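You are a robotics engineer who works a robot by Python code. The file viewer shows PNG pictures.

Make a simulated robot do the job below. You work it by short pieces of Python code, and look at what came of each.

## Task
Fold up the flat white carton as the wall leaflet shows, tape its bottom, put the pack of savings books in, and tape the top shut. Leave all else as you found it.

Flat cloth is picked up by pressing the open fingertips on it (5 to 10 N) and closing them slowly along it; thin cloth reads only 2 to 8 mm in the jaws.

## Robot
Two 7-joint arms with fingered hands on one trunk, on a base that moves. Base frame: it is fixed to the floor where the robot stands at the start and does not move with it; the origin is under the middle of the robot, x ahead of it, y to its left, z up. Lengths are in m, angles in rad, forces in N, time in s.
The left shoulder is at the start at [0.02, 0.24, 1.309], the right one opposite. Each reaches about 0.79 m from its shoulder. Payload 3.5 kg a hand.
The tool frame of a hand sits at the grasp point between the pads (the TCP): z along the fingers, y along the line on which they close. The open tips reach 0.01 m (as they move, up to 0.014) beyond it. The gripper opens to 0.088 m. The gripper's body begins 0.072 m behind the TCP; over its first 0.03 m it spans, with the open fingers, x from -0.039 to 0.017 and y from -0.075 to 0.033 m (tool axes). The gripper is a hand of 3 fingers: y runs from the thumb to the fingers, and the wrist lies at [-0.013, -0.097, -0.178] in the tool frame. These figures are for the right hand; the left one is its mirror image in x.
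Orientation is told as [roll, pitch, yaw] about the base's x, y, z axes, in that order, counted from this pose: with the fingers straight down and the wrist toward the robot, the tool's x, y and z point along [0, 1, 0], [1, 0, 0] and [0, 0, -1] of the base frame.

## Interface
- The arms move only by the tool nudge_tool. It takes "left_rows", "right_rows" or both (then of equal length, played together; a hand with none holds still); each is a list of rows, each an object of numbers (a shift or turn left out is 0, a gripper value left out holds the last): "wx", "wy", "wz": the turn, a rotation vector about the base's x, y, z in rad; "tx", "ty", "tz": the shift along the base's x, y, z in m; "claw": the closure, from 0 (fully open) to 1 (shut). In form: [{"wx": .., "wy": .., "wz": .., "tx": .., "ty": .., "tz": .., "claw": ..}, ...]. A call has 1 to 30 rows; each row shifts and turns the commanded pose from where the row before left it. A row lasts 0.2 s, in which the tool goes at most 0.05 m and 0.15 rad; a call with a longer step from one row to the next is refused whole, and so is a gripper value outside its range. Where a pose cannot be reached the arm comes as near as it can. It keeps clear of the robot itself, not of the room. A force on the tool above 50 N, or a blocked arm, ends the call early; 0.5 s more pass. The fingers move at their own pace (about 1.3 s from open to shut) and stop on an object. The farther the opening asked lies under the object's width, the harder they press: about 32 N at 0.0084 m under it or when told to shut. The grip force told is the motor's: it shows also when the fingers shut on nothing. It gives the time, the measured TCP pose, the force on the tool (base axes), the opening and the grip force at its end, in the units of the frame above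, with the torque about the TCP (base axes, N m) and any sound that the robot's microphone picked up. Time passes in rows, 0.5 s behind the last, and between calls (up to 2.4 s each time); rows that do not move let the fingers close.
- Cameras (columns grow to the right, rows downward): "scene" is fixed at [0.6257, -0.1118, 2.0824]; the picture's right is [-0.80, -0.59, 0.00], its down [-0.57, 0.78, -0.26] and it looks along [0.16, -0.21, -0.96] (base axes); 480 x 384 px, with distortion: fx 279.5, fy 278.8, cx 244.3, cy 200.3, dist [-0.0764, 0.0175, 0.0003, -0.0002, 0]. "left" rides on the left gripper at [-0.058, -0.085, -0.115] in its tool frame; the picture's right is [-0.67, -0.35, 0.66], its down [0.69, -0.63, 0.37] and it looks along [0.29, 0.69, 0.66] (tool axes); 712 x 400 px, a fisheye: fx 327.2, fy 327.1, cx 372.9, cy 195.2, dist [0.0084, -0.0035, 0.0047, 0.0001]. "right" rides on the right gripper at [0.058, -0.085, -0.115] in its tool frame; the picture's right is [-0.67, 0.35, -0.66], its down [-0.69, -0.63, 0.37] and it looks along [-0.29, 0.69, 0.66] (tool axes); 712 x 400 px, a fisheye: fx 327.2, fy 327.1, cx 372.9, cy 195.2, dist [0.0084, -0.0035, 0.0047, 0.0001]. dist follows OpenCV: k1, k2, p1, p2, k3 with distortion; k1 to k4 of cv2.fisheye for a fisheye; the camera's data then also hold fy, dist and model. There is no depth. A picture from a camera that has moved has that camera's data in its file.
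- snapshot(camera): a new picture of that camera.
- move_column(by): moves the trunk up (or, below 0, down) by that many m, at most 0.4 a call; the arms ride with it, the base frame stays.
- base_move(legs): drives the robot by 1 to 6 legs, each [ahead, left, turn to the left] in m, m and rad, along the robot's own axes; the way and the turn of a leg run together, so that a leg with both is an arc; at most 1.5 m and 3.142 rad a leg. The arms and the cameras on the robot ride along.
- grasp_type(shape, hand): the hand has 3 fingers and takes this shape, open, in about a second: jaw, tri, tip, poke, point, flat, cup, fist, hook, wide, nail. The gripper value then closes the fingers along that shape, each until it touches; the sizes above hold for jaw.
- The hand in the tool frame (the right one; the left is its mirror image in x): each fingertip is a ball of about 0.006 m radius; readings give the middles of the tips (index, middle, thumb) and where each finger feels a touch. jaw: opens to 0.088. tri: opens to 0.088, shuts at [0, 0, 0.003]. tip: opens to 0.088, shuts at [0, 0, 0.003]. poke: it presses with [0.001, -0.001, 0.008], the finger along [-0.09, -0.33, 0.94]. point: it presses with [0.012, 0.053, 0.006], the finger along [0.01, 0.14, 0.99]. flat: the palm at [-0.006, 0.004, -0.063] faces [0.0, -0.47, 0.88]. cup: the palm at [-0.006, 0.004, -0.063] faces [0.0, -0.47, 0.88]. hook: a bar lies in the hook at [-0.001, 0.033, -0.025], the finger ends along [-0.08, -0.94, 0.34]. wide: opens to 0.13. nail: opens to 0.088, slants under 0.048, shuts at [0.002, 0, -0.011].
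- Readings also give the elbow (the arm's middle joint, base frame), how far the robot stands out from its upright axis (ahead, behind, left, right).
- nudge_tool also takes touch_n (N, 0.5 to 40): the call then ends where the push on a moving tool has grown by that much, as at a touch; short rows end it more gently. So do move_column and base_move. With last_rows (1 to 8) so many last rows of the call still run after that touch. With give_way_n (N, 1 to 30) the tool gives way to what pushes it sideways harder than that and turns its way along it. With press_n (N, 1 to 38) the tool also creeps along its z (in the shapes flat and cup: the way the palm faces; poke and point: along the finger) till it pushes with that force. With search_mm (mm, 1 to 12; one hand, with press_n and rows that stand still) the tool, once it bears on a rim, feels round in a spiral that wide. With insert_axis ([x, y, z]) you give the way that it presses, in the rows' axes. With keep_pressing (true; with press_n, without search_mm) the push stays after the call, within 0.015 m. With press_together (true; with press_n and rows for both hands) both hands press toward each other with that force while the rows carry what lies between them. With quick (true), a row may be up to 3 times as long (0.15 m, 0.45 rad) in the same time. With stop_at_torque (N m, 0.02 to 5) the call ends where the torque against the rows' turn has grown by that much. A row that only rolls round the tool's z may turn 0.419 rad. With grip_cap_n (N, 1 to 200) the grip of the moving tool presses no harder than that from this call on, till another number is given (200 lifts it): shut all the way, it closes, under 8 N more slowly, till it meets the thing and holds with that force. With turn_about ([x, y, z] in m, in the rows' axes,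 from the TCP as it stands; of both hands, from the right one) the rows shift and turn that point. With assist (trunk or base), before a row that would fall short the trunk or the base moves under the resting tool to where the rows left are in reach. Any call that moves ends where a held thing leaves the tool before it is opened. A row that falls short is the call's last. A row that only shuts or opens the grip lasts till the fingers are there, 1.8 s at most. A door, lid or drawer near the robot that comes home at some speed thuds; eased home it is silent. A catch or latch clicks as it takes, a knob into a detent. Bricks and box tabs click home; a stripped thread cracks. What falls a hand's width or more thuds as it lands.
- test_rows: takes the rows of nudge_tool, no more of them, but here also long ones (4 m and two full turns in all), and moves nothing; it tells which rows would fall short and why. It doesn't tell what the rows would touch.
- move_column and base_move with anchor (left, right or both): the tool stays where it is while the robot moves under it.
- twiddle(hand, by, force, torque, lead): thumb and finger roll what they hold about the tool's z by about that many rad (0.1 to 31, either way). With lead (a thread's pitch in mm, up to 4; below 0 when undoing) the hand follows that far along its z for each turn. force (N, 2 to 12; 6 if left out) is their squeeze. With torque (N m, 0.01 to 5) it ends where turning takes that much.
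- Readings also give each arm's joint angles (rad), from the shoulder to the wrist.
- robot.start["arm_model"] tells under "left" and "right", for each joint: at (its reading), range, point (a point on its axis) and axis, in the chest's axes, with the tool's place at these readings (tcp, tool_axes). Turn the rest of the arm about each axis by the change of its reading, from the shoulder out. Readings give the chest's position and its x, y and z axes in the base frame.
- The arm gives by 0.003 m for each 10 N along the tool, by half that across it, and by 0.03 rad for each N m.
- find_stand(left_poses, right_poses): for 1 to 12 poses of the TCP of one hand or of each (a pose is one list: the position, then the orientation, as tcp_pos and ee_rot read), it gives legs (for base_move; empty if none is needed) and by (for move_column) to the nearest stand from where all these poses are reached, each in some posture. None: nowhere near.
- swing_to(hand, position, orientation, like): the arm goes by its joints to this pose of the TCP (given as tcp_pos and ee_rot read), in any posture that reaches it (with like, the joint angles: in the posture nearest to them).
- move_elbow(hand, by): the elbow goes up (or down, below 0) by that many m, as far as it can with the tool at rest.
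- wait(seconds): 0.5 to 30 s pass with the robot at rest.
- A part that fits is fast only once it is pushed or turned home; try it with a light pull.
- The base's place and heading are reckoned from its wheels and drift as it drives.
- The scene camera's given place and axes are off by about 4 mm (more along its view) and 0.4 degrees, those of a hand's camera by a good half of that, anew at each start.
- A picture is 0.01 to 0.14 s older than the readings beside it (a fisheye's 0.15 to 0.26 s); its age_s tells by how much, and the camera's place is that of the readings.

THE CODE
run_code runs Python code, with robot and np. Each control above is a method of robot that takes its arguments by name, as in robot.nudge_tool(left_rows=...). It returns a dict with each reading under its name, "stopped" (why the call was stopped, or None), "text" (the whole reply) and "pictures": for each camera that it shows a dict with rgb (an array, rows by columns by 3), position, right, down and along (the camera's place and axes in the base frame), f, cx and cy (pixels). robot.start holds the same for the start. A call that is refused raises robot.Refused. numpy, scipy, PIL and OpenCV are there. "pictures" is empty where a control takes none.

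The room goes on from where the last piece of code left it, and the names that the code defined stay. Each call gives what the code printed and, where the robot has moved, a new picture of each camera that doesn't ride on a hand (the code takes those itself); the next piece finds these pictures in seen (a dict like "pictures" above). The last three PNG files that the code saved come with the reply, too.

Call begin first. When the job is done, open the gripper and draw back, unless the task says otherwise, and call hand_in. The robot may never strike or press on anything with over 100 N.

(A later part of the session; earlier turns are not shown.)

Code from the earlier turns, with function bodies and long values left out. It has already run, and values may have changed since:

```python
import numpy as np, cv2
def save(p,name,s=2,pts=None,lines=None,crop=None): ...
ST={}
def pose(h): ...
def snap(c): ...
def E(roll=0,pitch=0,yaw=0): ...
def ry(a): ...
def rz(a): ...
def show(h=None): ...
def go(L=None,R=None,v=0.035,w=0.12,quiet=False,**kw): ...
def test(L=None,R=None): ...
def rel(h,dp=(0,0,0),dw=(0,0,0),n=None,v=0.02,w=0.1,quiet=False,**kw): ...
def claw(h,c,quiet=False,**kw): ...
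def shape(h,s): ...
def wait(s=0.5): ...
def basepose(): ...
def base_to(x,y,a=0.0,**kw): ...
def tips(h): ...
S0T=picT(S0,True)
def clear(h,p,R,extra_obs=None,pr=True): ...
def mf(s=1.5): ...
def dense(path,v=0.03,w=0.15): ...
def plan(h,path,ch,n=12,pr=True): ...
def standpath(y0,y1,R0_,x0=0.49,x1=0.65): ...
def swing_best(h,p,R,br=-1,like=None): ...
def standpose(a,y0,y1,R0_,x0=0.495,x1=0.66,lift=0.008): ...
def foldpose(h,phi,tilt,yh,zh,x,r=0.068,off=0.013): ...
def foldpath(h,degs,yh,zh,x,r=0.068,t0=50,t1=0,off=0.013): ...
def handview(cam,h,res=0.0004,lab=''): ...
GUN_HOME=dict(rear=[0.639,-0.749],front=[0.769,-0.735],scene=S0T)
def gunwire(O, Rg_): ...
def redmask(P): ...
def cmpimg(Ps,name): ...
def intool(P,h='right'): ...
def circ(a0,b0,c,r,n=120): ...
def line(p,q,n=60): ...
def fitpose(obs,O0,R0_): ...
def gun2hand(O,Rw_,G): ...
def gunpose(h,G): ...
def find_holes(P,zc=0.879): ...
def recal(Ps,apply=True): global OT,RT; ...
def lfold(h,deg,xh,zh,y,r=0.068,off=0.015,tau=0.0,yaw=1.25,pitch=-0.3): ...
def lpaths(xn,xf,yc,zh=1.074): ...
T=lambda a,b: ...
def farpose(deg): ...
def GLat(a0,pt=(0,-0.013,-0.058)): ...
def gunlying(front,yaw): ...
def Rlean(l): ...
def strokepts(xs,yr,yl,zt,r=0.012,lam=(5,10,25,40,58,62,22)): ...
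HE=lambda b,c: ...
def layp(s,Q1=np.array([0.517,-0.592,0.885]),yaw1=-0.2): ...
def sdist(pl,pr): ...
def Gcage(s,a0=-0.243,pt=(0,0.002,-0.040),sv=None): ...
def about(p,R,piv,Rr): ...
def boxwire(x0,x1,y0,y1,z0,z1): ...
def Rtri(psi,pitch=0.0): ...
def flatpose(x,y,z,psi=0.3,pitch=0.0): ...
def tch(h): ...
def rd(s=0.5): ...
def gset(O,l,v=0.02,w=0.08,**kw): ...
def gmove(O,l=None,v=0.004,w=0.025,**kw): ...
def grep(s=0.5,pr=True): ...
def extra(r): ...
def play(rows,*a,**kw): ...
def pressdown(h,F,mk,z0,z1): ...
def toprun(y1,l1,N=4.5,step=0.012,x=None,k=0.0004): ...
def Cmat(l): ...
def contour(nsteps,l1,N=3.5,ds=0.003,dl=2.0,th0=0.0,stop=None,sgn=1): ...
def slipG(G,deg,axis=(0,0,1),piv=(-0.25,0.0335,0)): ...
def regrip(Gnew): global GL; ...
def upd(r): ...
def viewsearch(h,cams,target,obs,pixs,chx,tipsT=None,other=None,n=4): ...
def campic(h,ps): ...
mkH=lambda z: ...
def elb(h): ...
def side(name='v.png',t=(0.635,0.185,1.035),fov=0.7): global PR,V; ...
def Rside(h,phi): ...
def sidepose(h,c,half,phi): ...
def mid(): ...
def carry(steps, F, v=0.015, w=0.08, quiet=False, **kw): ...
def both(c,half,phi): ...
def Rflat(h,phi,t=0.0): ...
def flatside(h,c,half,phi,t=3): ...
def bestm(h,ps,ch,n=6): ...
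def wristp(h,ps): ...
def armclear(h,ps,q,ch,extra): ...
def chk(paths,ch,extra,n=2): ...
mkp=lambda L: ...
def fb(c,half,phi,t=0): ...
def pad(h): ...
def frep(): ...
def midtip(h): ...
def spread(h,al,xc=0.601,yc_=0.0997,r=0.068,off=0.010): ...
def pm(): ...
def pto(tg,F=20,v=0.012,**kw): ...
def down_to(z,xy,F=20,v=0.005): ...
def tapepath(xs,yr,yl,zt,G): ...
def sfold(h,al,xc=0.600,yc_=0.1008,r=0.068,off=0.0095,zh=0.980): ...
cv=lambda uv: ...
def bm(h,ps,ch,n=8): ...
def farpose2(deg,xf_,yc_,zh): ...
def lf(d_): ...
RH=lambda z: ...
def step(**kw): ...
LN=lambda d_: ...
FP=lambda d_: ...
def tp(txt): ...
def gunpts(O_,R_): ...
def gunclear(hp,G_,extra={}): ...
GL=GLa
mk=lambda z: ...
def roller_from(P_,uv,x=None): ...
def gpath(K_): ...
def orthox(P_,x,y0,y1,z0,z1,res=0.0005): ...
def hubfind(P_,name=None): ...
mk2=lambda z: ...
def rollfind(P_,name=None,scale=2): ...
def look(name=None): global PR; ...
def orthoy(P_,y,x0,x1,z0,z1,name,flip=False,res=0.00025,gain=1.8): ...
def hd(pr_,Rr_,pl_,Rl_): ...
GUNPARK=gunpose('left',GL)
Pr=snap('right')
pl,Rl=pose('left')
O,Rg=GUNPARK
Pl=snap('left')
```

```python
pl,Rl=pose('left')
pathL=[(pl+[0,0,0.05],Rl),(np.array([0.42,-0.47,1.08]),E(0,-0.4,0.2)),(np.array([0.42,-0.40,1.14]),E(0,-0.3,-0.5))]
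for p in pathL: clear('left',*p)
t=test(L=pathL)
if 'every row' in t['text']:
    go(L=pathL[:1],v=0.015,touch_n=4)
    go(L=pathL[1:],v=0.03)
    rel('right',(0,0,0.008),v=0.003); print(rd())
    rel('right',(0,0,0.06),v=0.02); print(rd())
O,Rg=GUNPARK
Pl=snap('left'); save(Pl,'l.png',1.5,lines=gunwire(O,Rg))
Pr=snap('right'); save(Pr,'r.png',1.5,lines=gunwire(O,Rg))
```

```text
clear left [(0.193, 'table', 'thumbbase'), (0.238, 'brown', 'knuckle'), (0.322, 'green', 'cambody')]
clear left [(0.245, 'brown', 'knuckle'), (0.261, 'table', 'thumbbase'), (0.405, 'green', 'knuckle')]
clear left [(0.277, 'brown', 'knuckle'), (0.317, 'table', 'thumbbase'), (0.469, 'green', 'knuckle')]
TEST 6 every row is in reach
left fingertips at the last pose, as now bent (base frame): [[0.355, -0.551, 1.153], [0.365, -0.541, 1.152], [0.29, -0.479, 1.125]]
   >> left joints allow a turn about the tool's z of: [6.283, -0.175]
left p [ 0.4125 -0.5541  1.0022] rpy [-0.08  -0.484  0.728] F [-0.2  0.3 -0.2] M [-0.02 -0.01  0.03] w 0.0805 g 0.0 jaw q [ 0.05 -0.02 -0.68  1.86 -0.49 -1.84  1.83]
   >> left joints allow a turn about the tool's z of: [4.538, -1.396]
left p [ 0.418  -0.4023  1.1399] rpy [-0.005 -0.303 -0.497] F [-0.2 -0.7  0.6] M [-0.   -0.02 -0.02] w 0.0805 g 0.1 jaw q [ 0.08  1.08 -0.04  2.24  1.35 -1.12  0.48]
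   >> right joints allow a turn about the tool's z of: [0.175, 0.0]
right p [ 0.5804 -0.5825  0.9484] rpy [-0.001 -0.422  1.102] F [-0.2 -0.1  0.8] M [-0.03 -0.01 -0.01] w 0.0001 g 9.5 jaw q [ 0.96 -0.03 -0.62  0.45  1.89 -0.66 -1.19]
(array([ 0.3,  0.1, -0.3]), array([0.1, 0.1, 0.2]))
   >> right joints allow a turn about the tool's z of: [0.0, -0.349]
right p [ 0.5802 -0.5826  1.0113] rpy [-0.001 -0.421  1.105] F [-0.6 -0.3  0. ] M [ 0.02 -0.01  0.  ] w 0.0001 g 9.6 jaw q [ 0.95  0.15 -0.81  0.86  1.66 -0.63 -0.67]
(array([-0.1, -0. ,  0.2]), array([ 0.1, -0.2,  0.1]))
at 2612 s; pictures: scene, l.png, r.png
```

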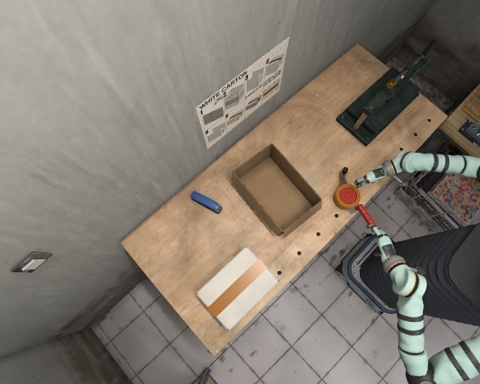

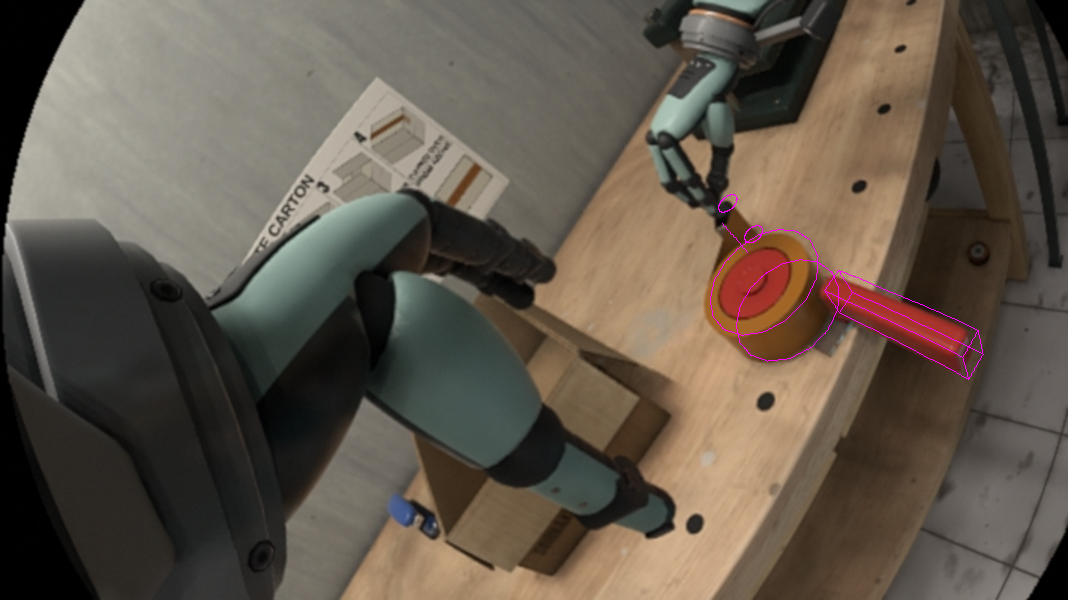

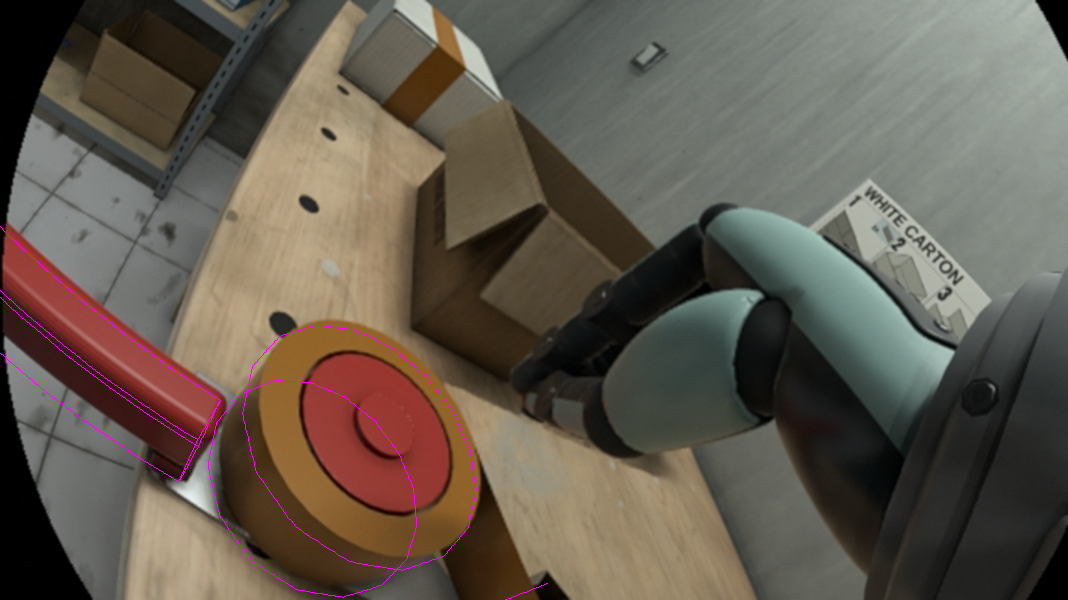

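```python
print(GUN_HOME)
print(basepose(), ST.get('chest') if isinstance(ST,dict) else None)
Op,Rgp=GUNPARK; yaw0=np.arctan2(Rgp[1,0],Rgp[0,0]); print(yaw0)
Op=np.array([Op[0],Op[1]+0.002,0.909]); Rgp=rz(yaw0)
Oh,Rgh=gunlying([0.769,-0.735,0.909],np.radians(6)); print(Oh)
def pinch(O,Rg_,a=-0.26,pit=-0.55):
    return (O+Rg_@[a,0.0335,0.0], Rg_@ry(pit)@E(0,0,np.pi/2))
for a in(-0.23,-0.26,-0.28):
  for pit in(-0.45,-0.6):
    g0=pinch(Op,Rgp,a,pit); g1=pinch(Oh,Rgh,a,pit)
    print(a,pit,np.round(g0[0],3),np.round(g1[0],3),clear('right',*g1,pr=False))
g0=pinch(Op,Rgp); g1=pinch(Oh,Rgh)
pre=(g0[0]-g0[1][:,2]*0.07,g0[1])
print(test(R=[(np.array([0.48,-0.60,1.06]),g0[1]),pre,g0,g1])['text'])
```

```text
{'rear': [0.639, -0.749], 'front': [0.769, -0.735], 'scene': {'position': array([0.6356, 0.002 , 2.0824]), 'right': array([-0.6852, -0.7284,  0.    ]), 'down': array([-0.7028,  0.661 , -0.2632]), 'along': array([ 0.1917, -0.1803, -0.9647]), 'f': 279.5, 'cx': 244.3, 'cy': 200.3, 'fy': 278.8, 'dist': array([-0.0764,  0.0175,  0.0003, -0.0002,  0.    ]), 'model': 'radial', 'age_s': 0.098, 'rgb': array([[[181, 179, 168],
        [181, 180, 169],
        [180, 179, 168],
        ...,
        [ 68,  67,  62],
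        [ 69,  69,  65],
        [ 69,  68,  65]],

       [[179, 178, 167],
        [181, 180, 168],
        [181, 180, 169],
        ...,
        [ 69,  67,  63],
        [ 69,  68,  64],
        [ 68,  67,  63]],

       [[180, 178, 168],
        [181, 180, 170],
        [180, 178, 168],
        ...,
        [ 69,  68,  64],
        [ 67,  66,  62],
        [ 68,  66,  62]],

       ...,

       [[ 95,  93,  87],
        [ 94,  93,  86],
        [ 94,  93,  87],
        ...,
        [145, 142, 141],
        [138, 135, 133],
        [149, 147, 145]],

       [[ 97,  94,  88],
        [ 98,  96,  89],
        [ 99,  98,  91],
        ...,
        [142, 140, 139],
        [146, 144, 142],
        [148, 146, 144]],

       [[ 99,  96,  90],
        [ 99,  98,  90],
        [101, 101,  93],
        ...,
        [134, 131, 130],
        [149, 148, 146],
        [148, 147, 146]]], shape=(384, 480, 3), dtype=uint8)}}
(array([ 0.0096, -0.6825]), np.float64(0.012201527849654559)) None
-0.24728834580299347
[ 0.9369 -0.751   0.909 ]
-0.23 -0.45 [ 0.443 -0.558  0.909] [ 0.705 -0.742  0.909] (-0.047, 'green', 'wrist')
-0.23 -0.6 [ 0.443 -0.558  0.909] [ 0.705 -0.742  0.909] (-0.024, 'green', 'flange')
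-0.26 -0.45 [ 0.414 -0.551  0.909] [ 0.675 -0.745  0.909] (-0.018, 'green', 'wrist')
-0.26 -0.6 [ 0.414 -0.551  0.909] [ 0.675 -0.745  0.909] (0.0, 'green', 'flange')
-0.28 -0.45 [ 0.394 -0.546  0.909] [ 0.655 -0.747  0.909] (0.002, 'green', 'wrist')
-0.28 -0.6 [ 0.394 -0.546  0.909] [ 0.655 -0.747  0.909] (0.019, 'green', 'flange')
TEST 8 right hand would fall short: row 8 (row 8: joint 3 at its end (1 is at the shoulder); short by 0.065 m and 0.07 rad; the last pose is in reach with the trunk moved by -0.2 m; with assist the robot looks for a place from which the rows are in reach)
right fingertips at the last pose, as now bent (base frame): [[0.467, -0.915, 0.902], [0.479, -0.918, 0.91], [0.471, -0.918, 0.907]]
right hand would fall short: row 8 (row 8: joint 3 at its end (1 is at the shoulder); short by 0.065 m and 0.07 rad; the last pose is in reach with the trunk moved by -0.2 m; with assist the robot looks for a place from which the rows are in reach)
right fingertips at the last pose, as now bent (base frame): [[0.467, -0.915, 0.902], [0.479, -0.918, 0.91], [0.471, -0.918, 0.907]]
at 2614 s; pictures: scene
```

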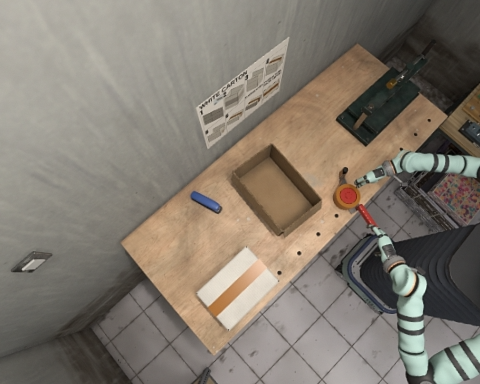

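```python
def pinchL(O,Rg_,a=-0.22,pit=-0.5,tilt=0.0):
    return (O+Rg_@[a,0.0335,0.0], Rg_@ry(pit)@E(0,0,-np.pi/2))
for a in(-0.21,-0.24,-0.27):
  for pit in(-0.3,-0.5,-0.7):
    g0=pinchL(Op,Rgp,a,pit); g1=pinchL(Oh,Rgh,a,pit)
    print(a,pit,np.round(g0[0],3),np.round(g1[0],3),clear('left',*g0,pr=False),clear('left',*g1,pr=False))
g0=pinchL(Op,Rgp,-0.23); g1=pinchL(Oh,Rgh,-0.23)
pre=(g0[0]-g0[1][:,2]*0.07,g0[1])
print(test(L=[(np.array([0.41,-0.50,1.06]),g0[1]),pre,g0,g1])['text'])
print(ST.keys()); 
```

```text
-0.21 -0.3 [ 0.462 -0.563  0.909] [ 0.725 -0.74   0.909] (0.085, 'table', 'thumbbase') (0.03, 'green', 'knuckle')
-0.21 -0.5 [ 0.462 -0.563  0.909] [ 0.725 -0.74   0.909] (0.086, 'table', 'thumbbase') (0.029, 'green', 'knuckle')
-0.21 -0.7 [ 0.462 -0.563  0.909] [ 0.725 -0.74   0.909] (0.087, 'table', 'thumbbase') (0.028, 'green', 'knuckle')
-0.24 -0.3 [ 0.433 -0.556  0.909] [ 0.695 -0.743  0.909] (0.101, 'table', 'thumbbase') (0.027, 'green', 'knuckle')
-0.24 -0.5 [ 0.433 -0.556  0.909] [ 0.695 -0.743  0.909] (0.105, 'table', 'thumbbase') (0.026, 'green', 'knuckle')
-0.24 -0.7 [ 0.433 -0.556  0.909] [ 0.695 -0.743  0.909] (0.108, 'table', 'thumbbase') (0.025, 'green', 'knuckle')
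-0.27 -0.3 [ 0.404 -0.549  0.909] [ 0.665 -0.746  0.909] (0.121, 'table', 'thumbbase') (0.026, 'green', 'knuckle')
-0.27 -0.5 [ 0.404 -0.549  0.909] [ 0.665 -0.746  0.909] (0.127, 'table', 'thumbbase') (0.03, 'green', 'knuckle')
-0.27 -0.7 [ 0.404 -0.549  0.909] [ 0.665 -0.746  0.909] (0.131, 'table', 'thumbbase') (0.036, 'green', 'knuckle')
TEST 9 left hand would fall short: row 8, 9 (row 8: the arm would meet the other arm; short by 0.035 m and 0.035 rad; the last pose is in reach with the trunk moved by -0.3 m; with assist the robot looks for a place from which the rows are in reach)
left fingertips at the last pose, as now bent (base frame): [[0.485, -0.97, 0.904], [0.498, -0.972, 0.91], [0.507, -0.872, 0.908]]
left hand would fall short: row 8, 9 (row 8: the arm would meet the other arm; short by 0.035 m and 0.035 rad; the last pose is in reach with the trunk moved by -0.3 m; with assist the robot looks for a place from which the rows are in reach)
left fingertips at the last pose, as now bent (base frame): [[0.485, -0.97, 0.904], [0.498, -0.972, 0.91], [0.507, -0.872, 0.908]]
dict_keys(['stopped', 'text', 't', 'left_tcp_pos', 'left_ee_rot', 'left_force', 'left_moment', 'left_width', 'left_grip_force', 'left_shape', 'left_fingertips', 'left_joint angles', 'left_elbow', 'right_tcp_pos', 'right_ee_rot', 'right_force', 'right_moment', 'right_width', 'right_grip_force', 'right_shape', 'right_fingertips', 'right_joint angles', 'right_elbow', 'trunk travel left (down, up)', 'robot x, y, heading', 'stands out', 'chest position', 'chest axes', 'arm_model', "left joints allow a turn about the tool's z of", "right joints allow a turn about the tool's z of", 'the left hand was carried 0.015 m aside', 'right hand out of reach, approached as far as the arm can', 'left hand out of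 reach, approached as far as the arm can', 'the left hand was carried 0.019 m aside', 'left_mean force', 'right_mean force', 'right_touch', 'stopped in row 9 (right hand)', 'left_touch', 'stopped in row 5 (left hand)', 'stopped in row 9 (left hand)', 'stopped in row 10 (left hand)', 'stopped in row 8 (left hand)', 'stopped in row 15 (left hand)', 'stopped in row 4 (left hand)', 'stops so far', 'stopped in leg 1', 'heard', 'stopped in row 2 (right hand)', 'stopped in row 3 (left hand)', 'stopped in row 3 (right hand)', 'stopped in row 4 (right hand)'])
at 2616 s; pictures: scene
```

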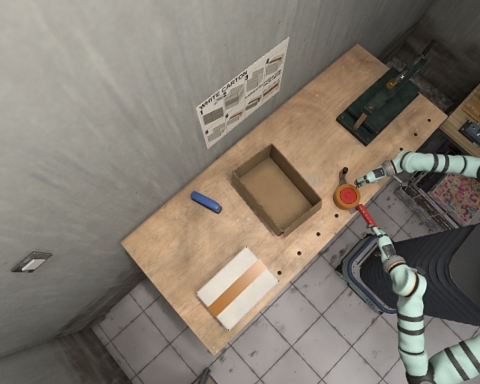

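```python
pathR=[(np.array([0.53,-0.68,1.16]),E(0,-0.4,1.0)),(np.array([0.45,-0.90,1.22]),E(0,-0.3,0.7))]
for p in pathR: clear('right',*p)
t=test(R=pathR)
if 'every row' in t['text']: go(R=pathR,v=0.03)
g0=pinchL(Op,Rgp,-0.235,-0.6); g1=pinchL(Oh,Rgh,-0.235,-0.6)
pre=(g0[0]-g0[1][:,2]*0.06,g0[1])
pathL=[(np.array([0.41,-0.50,1.06]),g0[1]),pre]
t=test(L=pathL+[g0,g1])
t=test(L=pathL+[g0])
if 'every row' in t['text']:
    go(L=pathL,v=0.025)
    claw('left',0.3)
Pl=snap('left'); save(Pl,'l.png',1.5,lines=gunwire(Op,Rgp))
Pr=snap('right'); save(Pr,'r.png',1.5,lines=gunwire(Op,Rgp)+gunwire(Oh,Rgh))
```

```text
clear right [(0.187, 'green', 'flange'), (0.298, 'brown', 'knuckle'), (0.314, 'table', 'thumbbase')]
clear right [(0.261, 'green', 'knuckle'), (0.386, 'table', 'thumbbase'), (0.514, 'brown', 'knuckle')]
TEST 5 every row is in reach
right fingertips at the last pose, as now bent (base frame): [[0.211, -0.995, 1.216], [0.215, -1.008, 1.216], [0.21, -1.002, 1.218]]
   >> right joints allow a turn about the tool's z of: [1.571, -1.92]
right p [ 0.4513 -0.8995  1.2205] rpy [-0.001 -0.304  0.703] F [-0.1 -0.   0.3] M [ 0.02  0.02 -0.01] w 0.0001 g 10.3 jaw q [ 0.68  1.45 -0.58  2.18  1.57 -0.83  0.49]
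TEST 9 left hand would fall short: row 9 (row 9: the arm is stretched; short by 0.101 m and 0.105 rad; the last pose is in reach with the trunk moved by -0.25 m; with assist the robot looks for a place from which the rows are in reach)
left fingertips at the last pose, as now bent (base frame): [[0.481, -0.969, 0.903], [0.493, -0.971, 0.91], [0.503, -0.871, 0.907]]
TEST 6 every row is in reach
left fingertips at the last pose, as now bent (base frame): [[0.268, -0.709, 0.903], [0.278, -0.715, 0.91], [0.322, -0.625, 0.907]]
   >> left joints allow a turn about the tool's z of: [4.712, -1.396]
left p [ 0.4049 -0.5468  0.9573] rpy [ 0.597  0.003 -1.818] F [0.7 0.3 0.4] M [-0.03  0.02  0.04] w 0.0805 g 0.0 jaw q [ 0.24  0.72 -0.59  1.87  1.46 -1.03 -1.2 ]
   >> left joints allow a turn about the tool's z of: [4.712, -1.396]
left p [ 0.405  -0.5467  0.9573] rpy [ 0.597  0.003 -1.818] F [ 0.  -0.1 -0.6] M [ 0.01 -0.02  0.  ] w 0.0597 g 0.1 jaw q [ 0.24  0.72 -0.59  1.87  1.46 -1.03 -1.2 ]
at 2628 s; pictures: scene, l.png, r.png
```

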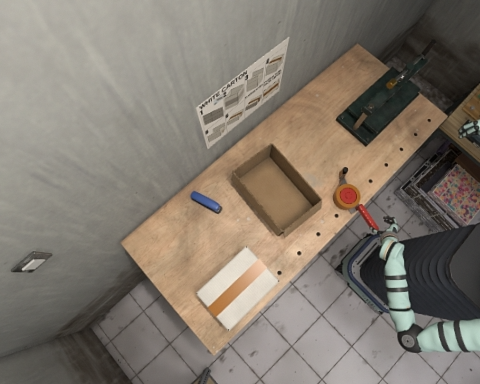

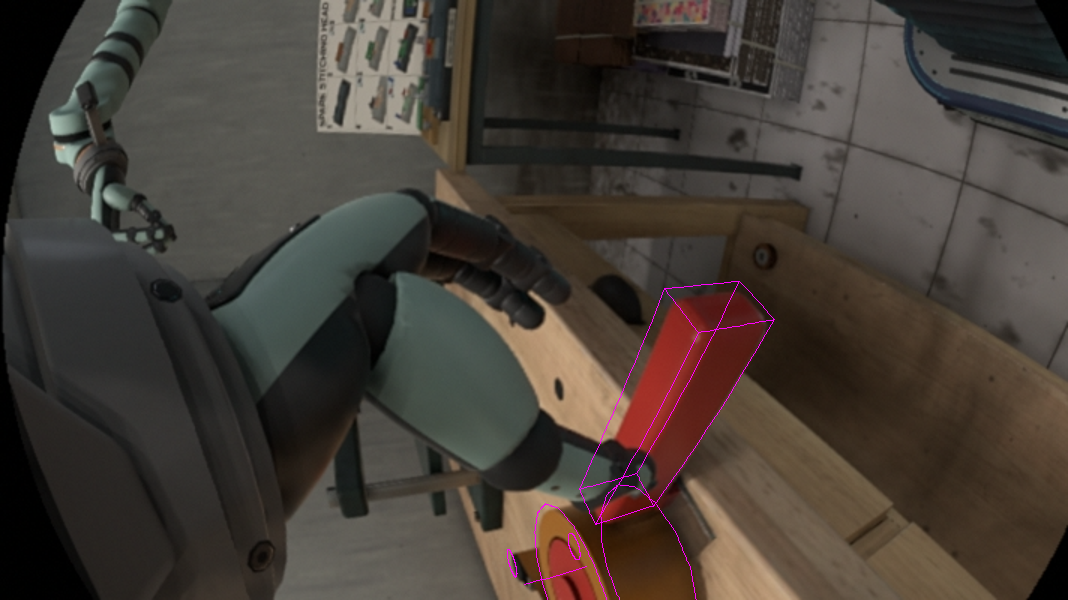

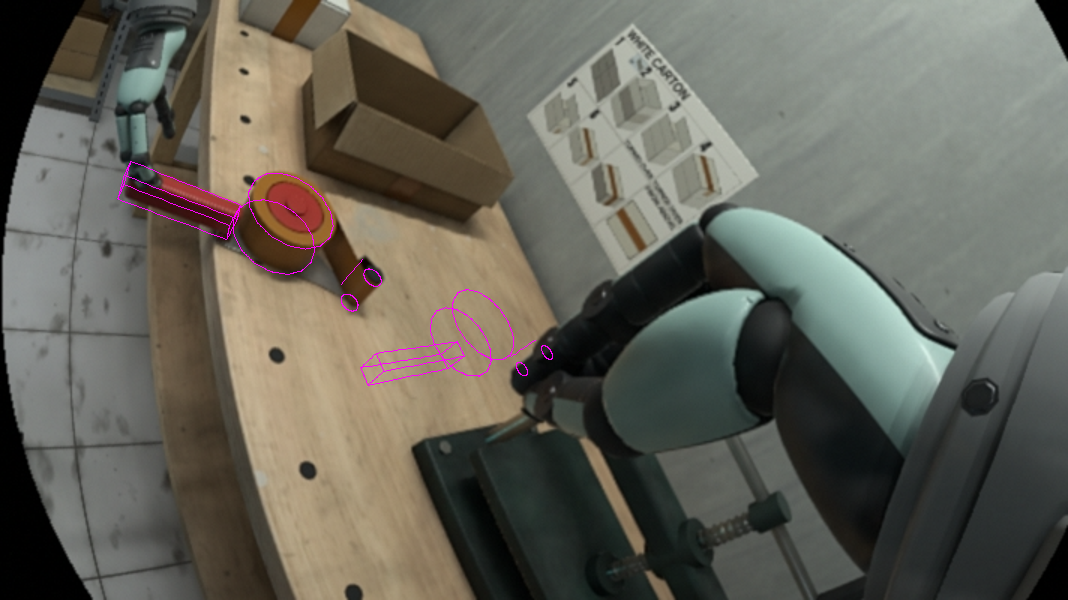

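```python
g0=(g0[0]+[0,0.001,0.001],g0[1])
go(L=[g0],v=0.012,touch_n=3); print(rd())
Pl=snap('left'); save(Pl,'l0.png',1.2,lines=gunwire(Op,Rgp))
claw('left',1.0,grip_cap_n=22); print(rd(0.8), tch('left')); show('left')
Pl=snap('left'); save(Pl,'l.png',1.2,lines=gunwire(Op,Rgp))
Pr=snap('right'); save(Pr,'r.png',3,lines=gunwire(Op,Rgp),crop=(40,60,320,240))
```

```text
>> left joints allow a turn about the tool's z of: [4.712, -1.396]
left p [ 0.4388 -0.5558  0.9104] rpy [ 0.597  0.003 -1.818] F [0.7 0.3 0.4] M [-0.02  0.   -0.03] w 0.0595 g 0.0 jaw q [ 0.31  0.6  -0.63  1.61  1.49 -0.97 -1.4 ]
(array([-0.3, -0.2, -0.1]), array([ 0.1, -0.2,  0. ]))
   >> left joints allow a turn about the tool's z of: [4.712, -1.396]
left p [ 0.4385 -0.5561  0.9108] rpy [ 0.597  0.005 -1.818] F [0.1 0.2 0.1] M [0.01 0.01 0.  ] w 0.0164 g 22.0 jaw q [ 0.31  0.6  -0.63  1.61  1.49 -0.97 -1.4 ]
(array([ 0.3, -0.1,  0.4]), array([ 0.1, -0. ,  0.1])) [[-0.007, 0.0055, 0.0032], [0.009, 0.0069, 0.0027], [-0.0004, -0.0155, 0.0012]]
left p [ 0.4378 -0.5559  0.9109] rpy [ 0.597  0.001 -1.816] F [0.5 0.1 1.3] M [-0.06  0.02  0.03] w 0.0113 g 22.1 jaw q [ 0.31  0.6  -0.63  1.61  1.49 -0.97 -1.4 ]
at 2638 s; pictures: scene, l0.png, l.png, r.png
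```

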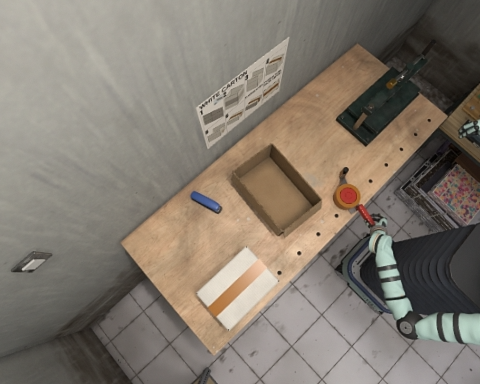

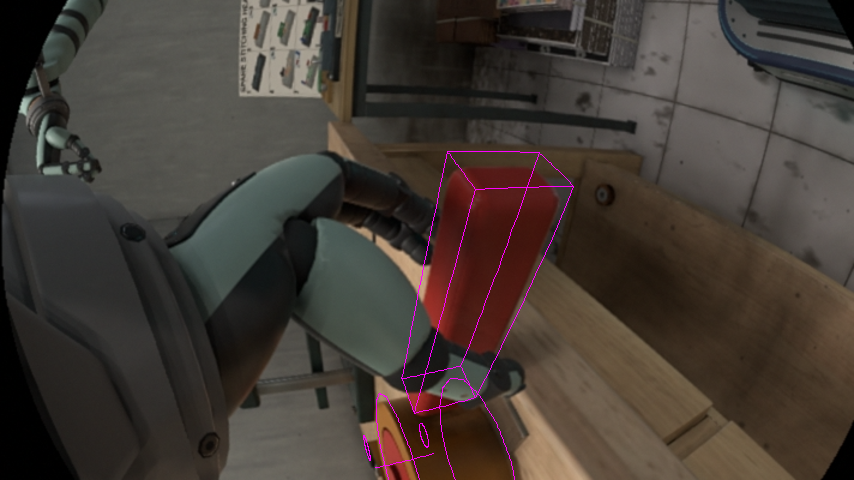

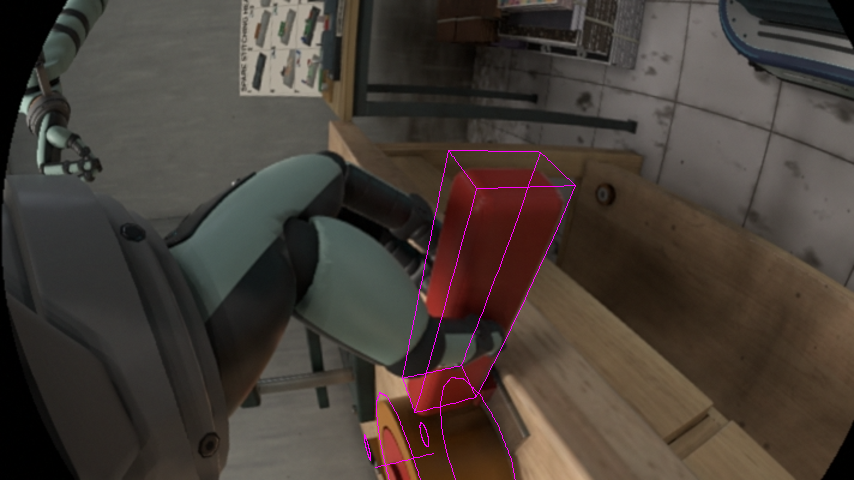

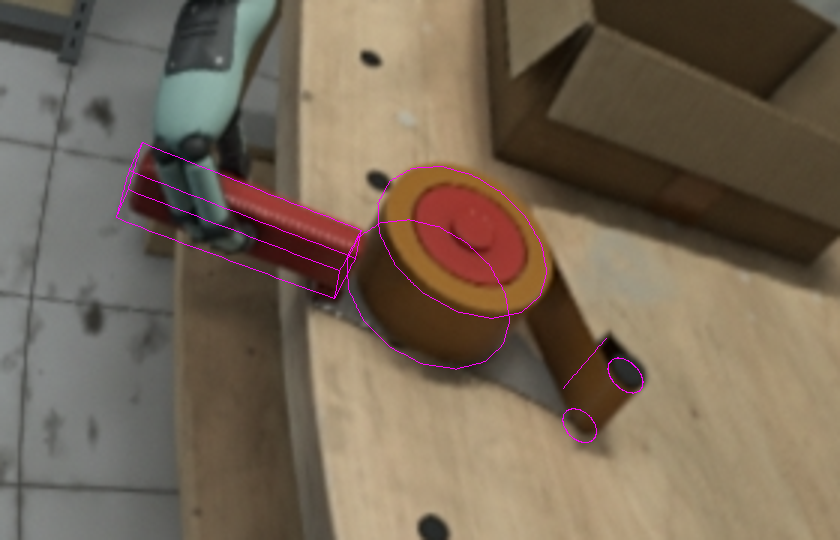

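```python
pl,Rl=pose('left'); GP=(Rl.T@(Op-pl),Rl.T@Rgp)
def gunat(pin,yaw):
    R_=rz(yaw); return np.array([pin[0],pin[1],0.909])-R_@[-0.235,0.0335,0],R_
Ws=[gunat((0.475,-0.60),-0.16),gunat((0.52,-0.66),-0.02)]
HP=[gun2hand(*w,GP) for w in Ws]
t=test(L=HP)
for hp in HP:
    go(L=[hp],v=0.008,w=0.02,touch_n=6); print(rd())
O,Rg=gunpose('left',GP)
Pr=snap('right'); save(Pr,'r.png',2,lines=gunwire(O,Rg)+gunwire(Oh,Rgh),crop=(40,60,440,330))
Pl=snap('left'); save(Pl,'l.png',1.2,lines=gunwire(O,Rg))
```

```text
TEST 2 every row is in reach
left fingertips at the last pose, as now bent (base frame): [[0.339, -0.797, 0.903], [0.35, -0.802, 0.911], [0.352, -0.772, 0.907]]
   >> left joints allow a turn about the tool's z of: [4.712, -1.222]
left p [ 0.4746 -0.5978  0.9116] rpy [ 0.604 -0.001 -1.725] F [0.1 0.7 0.8] M [ 0.06 -0.02  0.06] w 0.0099 g 22.0 jaw q [ 0.39  0.45 -0.64  1.49  1.32 -0.94 -1.26]
(array([-0.8,  0.9,  1. ]), array([-0.2,  0.3,  0.2]))
   >> left joints allow a turn about the tool's z of: [4.538, -0.873]
left p [ 0.52   -0.6592  0.9105] rpy [ 0.591  0.001 -1.587] F [-0.5  0.5  1.9] M [0.   0.   0.09] w 0.011 g 22.3 jaw q [ 0.53  0.25 -0.65  1.27  1.08 -0.87 -1.07]
(array([-2. ,  0.8,  1.5]), array([-0.1,  0. ,  0. ]))
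at 2648 s; pictures: scene, r.png, l.png
```

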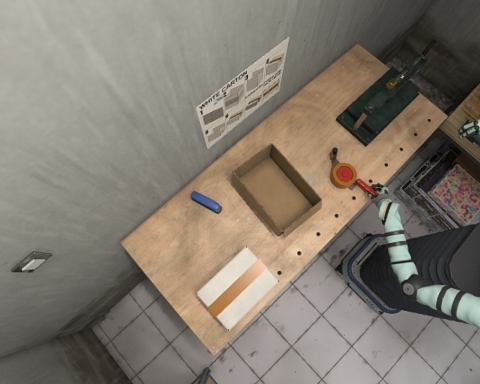

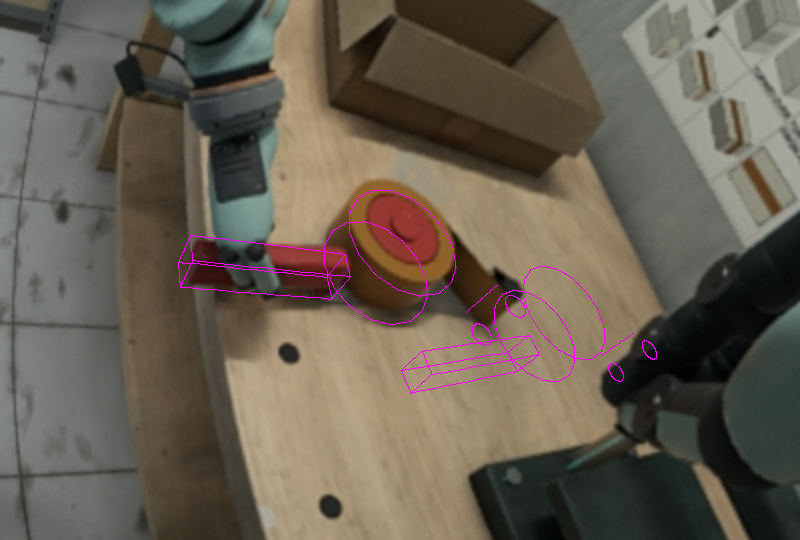

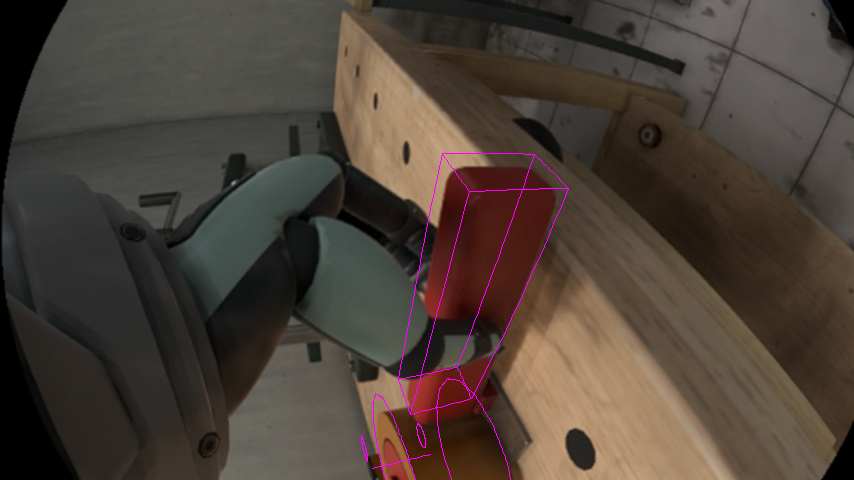

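```python
Ws=[gunat((0.56,-0.705),0.01),gunat((0.59,-0.73),0.03)]
HP=[gun2hand(*w,GP) for w in Ws]
t=test(L=HP)
if 'every row' in t['text']:
  for hp in HP:
    go(L=[hp],v=0.008,w=0.02,touch_n=6); print(rd())
O,Rg=gunpose('left',GP)
Pr=snap('right'); save(Pr,'r.png',2,lines=gunwire(O,Rg)+gunwire(Oh,Rgh),crop=(40,60,440,330))
print(ST['stands out'],ST['chest position'],ST['trunk travel left (down, up)'],basepose())
fin=gun2hand(Oh,Rgh,GP)
print(test(L=[fin])['text'])
```

```text
TEST 2 every row is in reach
left fingertips at the last pose, as now bent (base frame): [[0.388, -0.886, 0.904], [0.398, -0.889, 0.912], [0.398, -0.859, 0.908]]
   >> left joints allow a turn about the tool's z of: [0.873, -0.698]
left p [ 0.5596 -0.7038  0.9098] rpy [ 0.599  0.001 -1.565] F [-2.   1.6  2.2] M [-0.03 -0.02  0.12] w 0.0102 g 21.5 jaw q [ 0.71  0.12 -0.7   0.97  1.09 -0.74 -1.12]
(array([-1. ,  1.1,  1.9]), array([ 0.3,  0.1, -0.1]))
   >> left joints allow a turn about the tool's z of: [0.175, -0.698]
left p [ 0.5894 -0.7295  0.9101] rpy [ 0.601  0.001 -1.539] F [-0.6  0.6 -0.3] M [-0.11  0.01  0.05] w 0.0101 g 21.9 jaw q [ 0.86  0.   -0.67  0.66  1.18 -0.63 -1.27]
(array([ 0.7, -0.2,  0.1]), array([-0.1,  0.1, -0.1]))
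[0.601, 0.248, 0.305, 0.592] [-0.1772, -0.6609, 1.3428] [-0.418, 0.037] (array([ 0.0096, -0.6825]), np.float64(0.012201527849654559))
TEST 1 left hand would fall short: row 1 (row 1: the arm is stretched; short by 0.091 m and 0.07 rad; the last pose is in reach with the trunk moved by -0.25 m; with assist the robot looks for a place from which the rows are in reach)
left fingertips at the last pose, as now bent (base frame): [[0.49, -0.928, 0.906], [0.502, -0.931, 0.914], [0.499, -0.9, 0.911]]
left hand would fall short: row 1 (row 1: the arm is stretched; short by 0.091 m and 0.07 rad; the last pose is in reach with the trunk moved by -0.25 m; with assist the robot looks for a place from which the rows are in reach)
left fingertips at the last pose, as now bent (base frame): [[0.49, -0.928, 0.906], [0.502, -0.931, 0.914], [0.499, -0.9, 0.911]]
at 2657 s; pictures: scene, r.png
```

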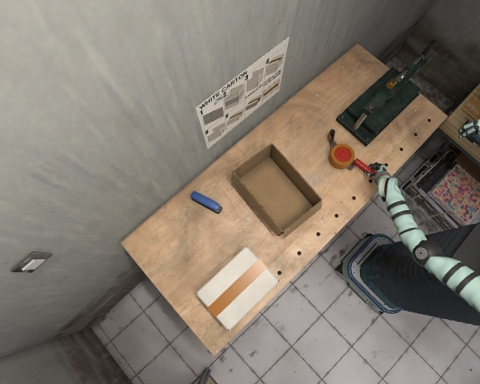

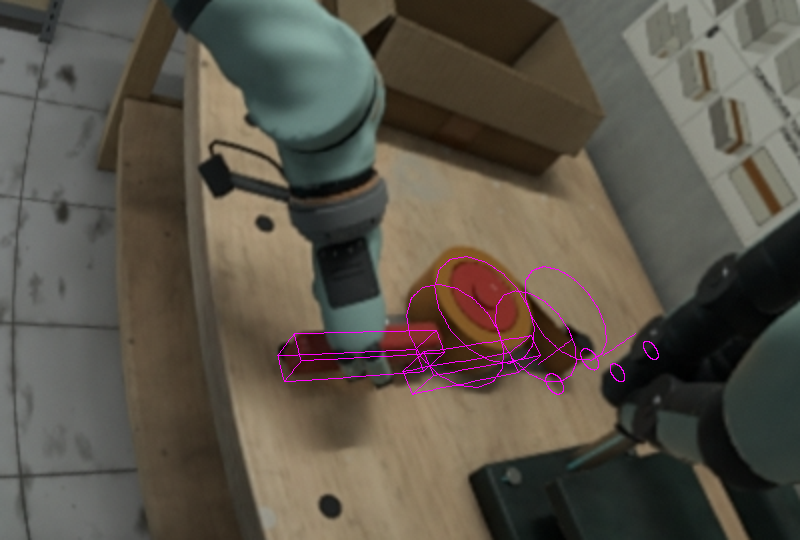

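```python
claw('left',0.5); print(rd())
go(R=[(np.array([0.38,-0.92,1.25]),E(0,-0.3,0.7))],v=0.03)
r=base_to(0.13,-0.6825,0.012,anchor='left')
print(ST['stopped'],basepose()); wait(1.0); show()
Pr=snap('right'); Pl=snap('left')
try: recal([Pr,Pl])
except Exception as e: print('recal',e)
Pr=snap('right'); Pl=snap('left')
O,Rg=gunpose('left',GP)
save(Pr,'r.png',1.5,lines=gunwire(O,Rg)+gunwire(Oh,Rgh)); save(Pl,'l.png',1.2,lines=gunwire(O,Rg))
```

```text
>> left joints allow a turn about the tool's z of: [0.175, -0.698]
left p [ 0.5891 -0.7292  0.9105] rpy [ 0.598  0.004 -1.54 ] F [0.2 0.6 0.5] M [ 0.02 -0.03  0.02] w 0.0441 g 0.1 jaw q [ 0.86  0.   -0.67  0.66  1.18 -0.64 -1.27]
(array([-0.1,  0.3,  0. ]), array([-0.5, -0.1,  0. ]))
   >> right joints allow a turn about the tool's z of: [0.0, 0.0]
right p [ 0.3803 -0.9206  1.249 ] rpy [ 0.    -0.298  0.698] F [ 0.5  0.  -0.3] M [ 0.01 -0.01 -0.02] w 0.0001 g 10.4 jaw q [ 0.49  1.87 -0.42  2.4   1.73 -0.54  0.41]
base (array([ 0.1244, -0.6839]), np.float64(0.005201527849654608)) [0.48, 0.265, 0.32, 0.603]
None (array([ 0.1244, -0.6839]), np.float64(0.005201527849654608))
left p [ 0.5883 -0.7306  0.9111] rpy [ 0.598  0.003 -1.544] F [-0.4  0.7  0.4] M [-0.02 -0.01  0.02] w 0.0441 g 0.1 jaw q [ 0.45  0.13 -0.75  1.4   0.72 -0.9  -0.72]
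right p [ 0.4987 -0.9212  1.2511] rpy [-0.001 -0.295  0.697] F [ 0.3 -0.2  0.2] M [ 0.04 -0.02  0.03] w 0.0001 g 10.0 jaw q [ 0.49  1.87 -0.42  2.39  1.74 -0.54  0.41]
holes [[0.545, -0.836], [0.545, -0.956], [0.544, -0.717], [0.544, -0.837]] rot -0.0023 shift at holes [0.0007 0.0014] resid 0.0008
at 2667 s; pictures: scene, r.png, l.png
```

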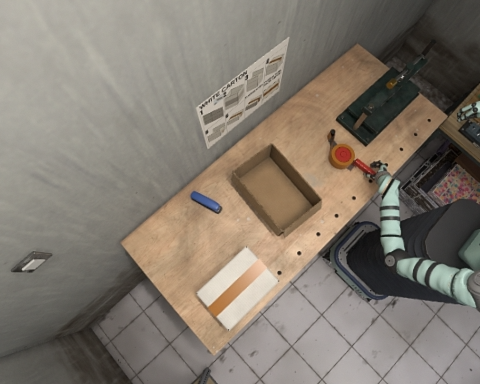

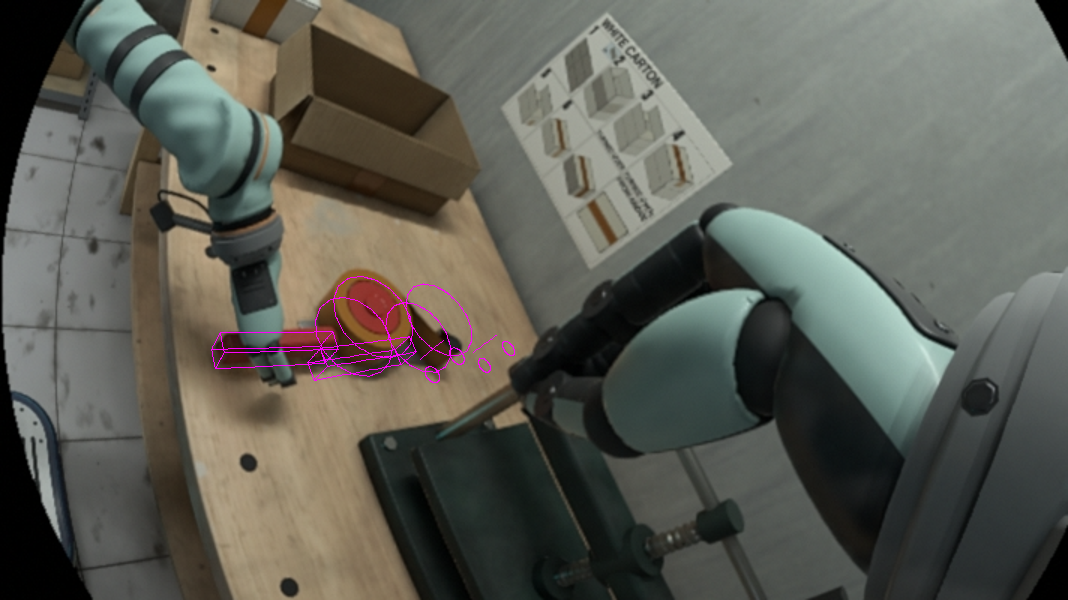

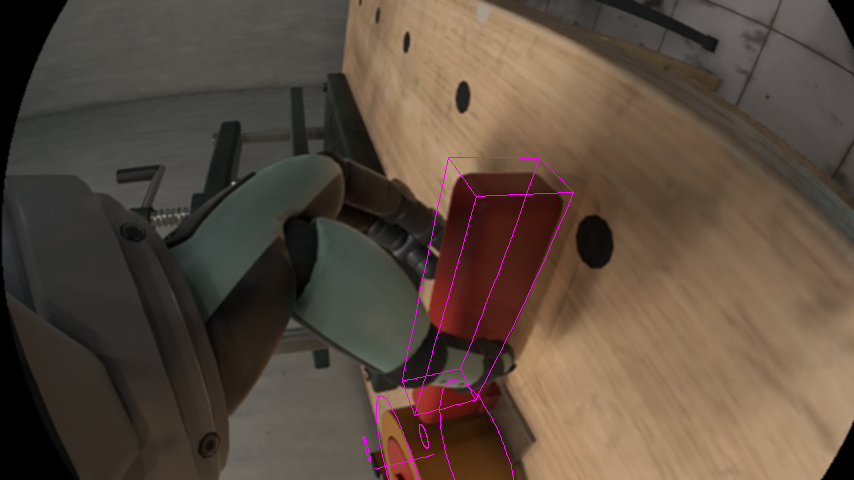

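```python
claw('left',1.0,grip_cap_n=22); print(rd(0.6))
fin=gun2hand(*gunat((0.700,-0.741),0.04),GP); clear('left',*fin)
t=test(L=[fin])
if 'every row' in t['text']:
    go(L=[fin],v=0.008,w=0.02,touch_n=6); print(rd())
O,Rg=gunpose('left',GP)
Pr=snap('right'); save(Pr,'r.png',2,lines=gunwire(Oh,Rgh),crop=(100,100,440,330))
P=snap('scene')
from PIL import Image
a=Image.fromarray(S0T['rgb'][70:200,280:430]).resize((750,650),Image.BICUBIC); b=Image.fromarray(P['rgb'][70:200,280:430]).resize((750,650),Image.BICUBIC)
im=Image.new('RGB',(1500,650)); im.paste(a,(0,0)); im.paste(b,(750,0)); im.save('cmp.png')
```

```text
>> left joints allow a turn about the tool's z of: [2.094, -0.524]
left p [ 0.5895 -0.7295  0.9113] rpy [ 0.599  0.001 -1.544] F [0.3 1.4 4.1] M [0.01 0.06 0.01] w 0.0083 g 22.3 jaw q [ 0.45  0.13 -0.75  1.4   0.72 -0.9  -0.72]
(array([-0.6,  1.6,  4.5]), array([-0.2, -0.1,  0.1]))
clear left [(0.031, 'green', 'knuckle'), (0.068, 'table', 'thumbbase'), (0.111, 'brown', 'wrist')]
TEST 1 every row is in reach
left fingertips at the last pose, as now bent (base frame): [[0.49, -0.924, 0.905], [0.499, -0.928, 0.913], [0.5, -0.898, 0.909]]
   >> left joints allow a turn about the tool's z of: [0.349, -0.524]
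left p [ 0.6995 -0.7403  0.9115] rpy [ 0.599  0.003 -1.533] F [-2.4 -0.1  4.5] M [0.06 0.01 0.09] w 0.0072 g 22.2 jaw q [ 0.86  0.02 -0.77  0.71  1.13 -0.61 -1.13]
(array([-2.7,  0.6,  5. ]), array([0.4, 0. , 0. ]))
at 2678 s; pictures: scene, r.png, cmp.png
```

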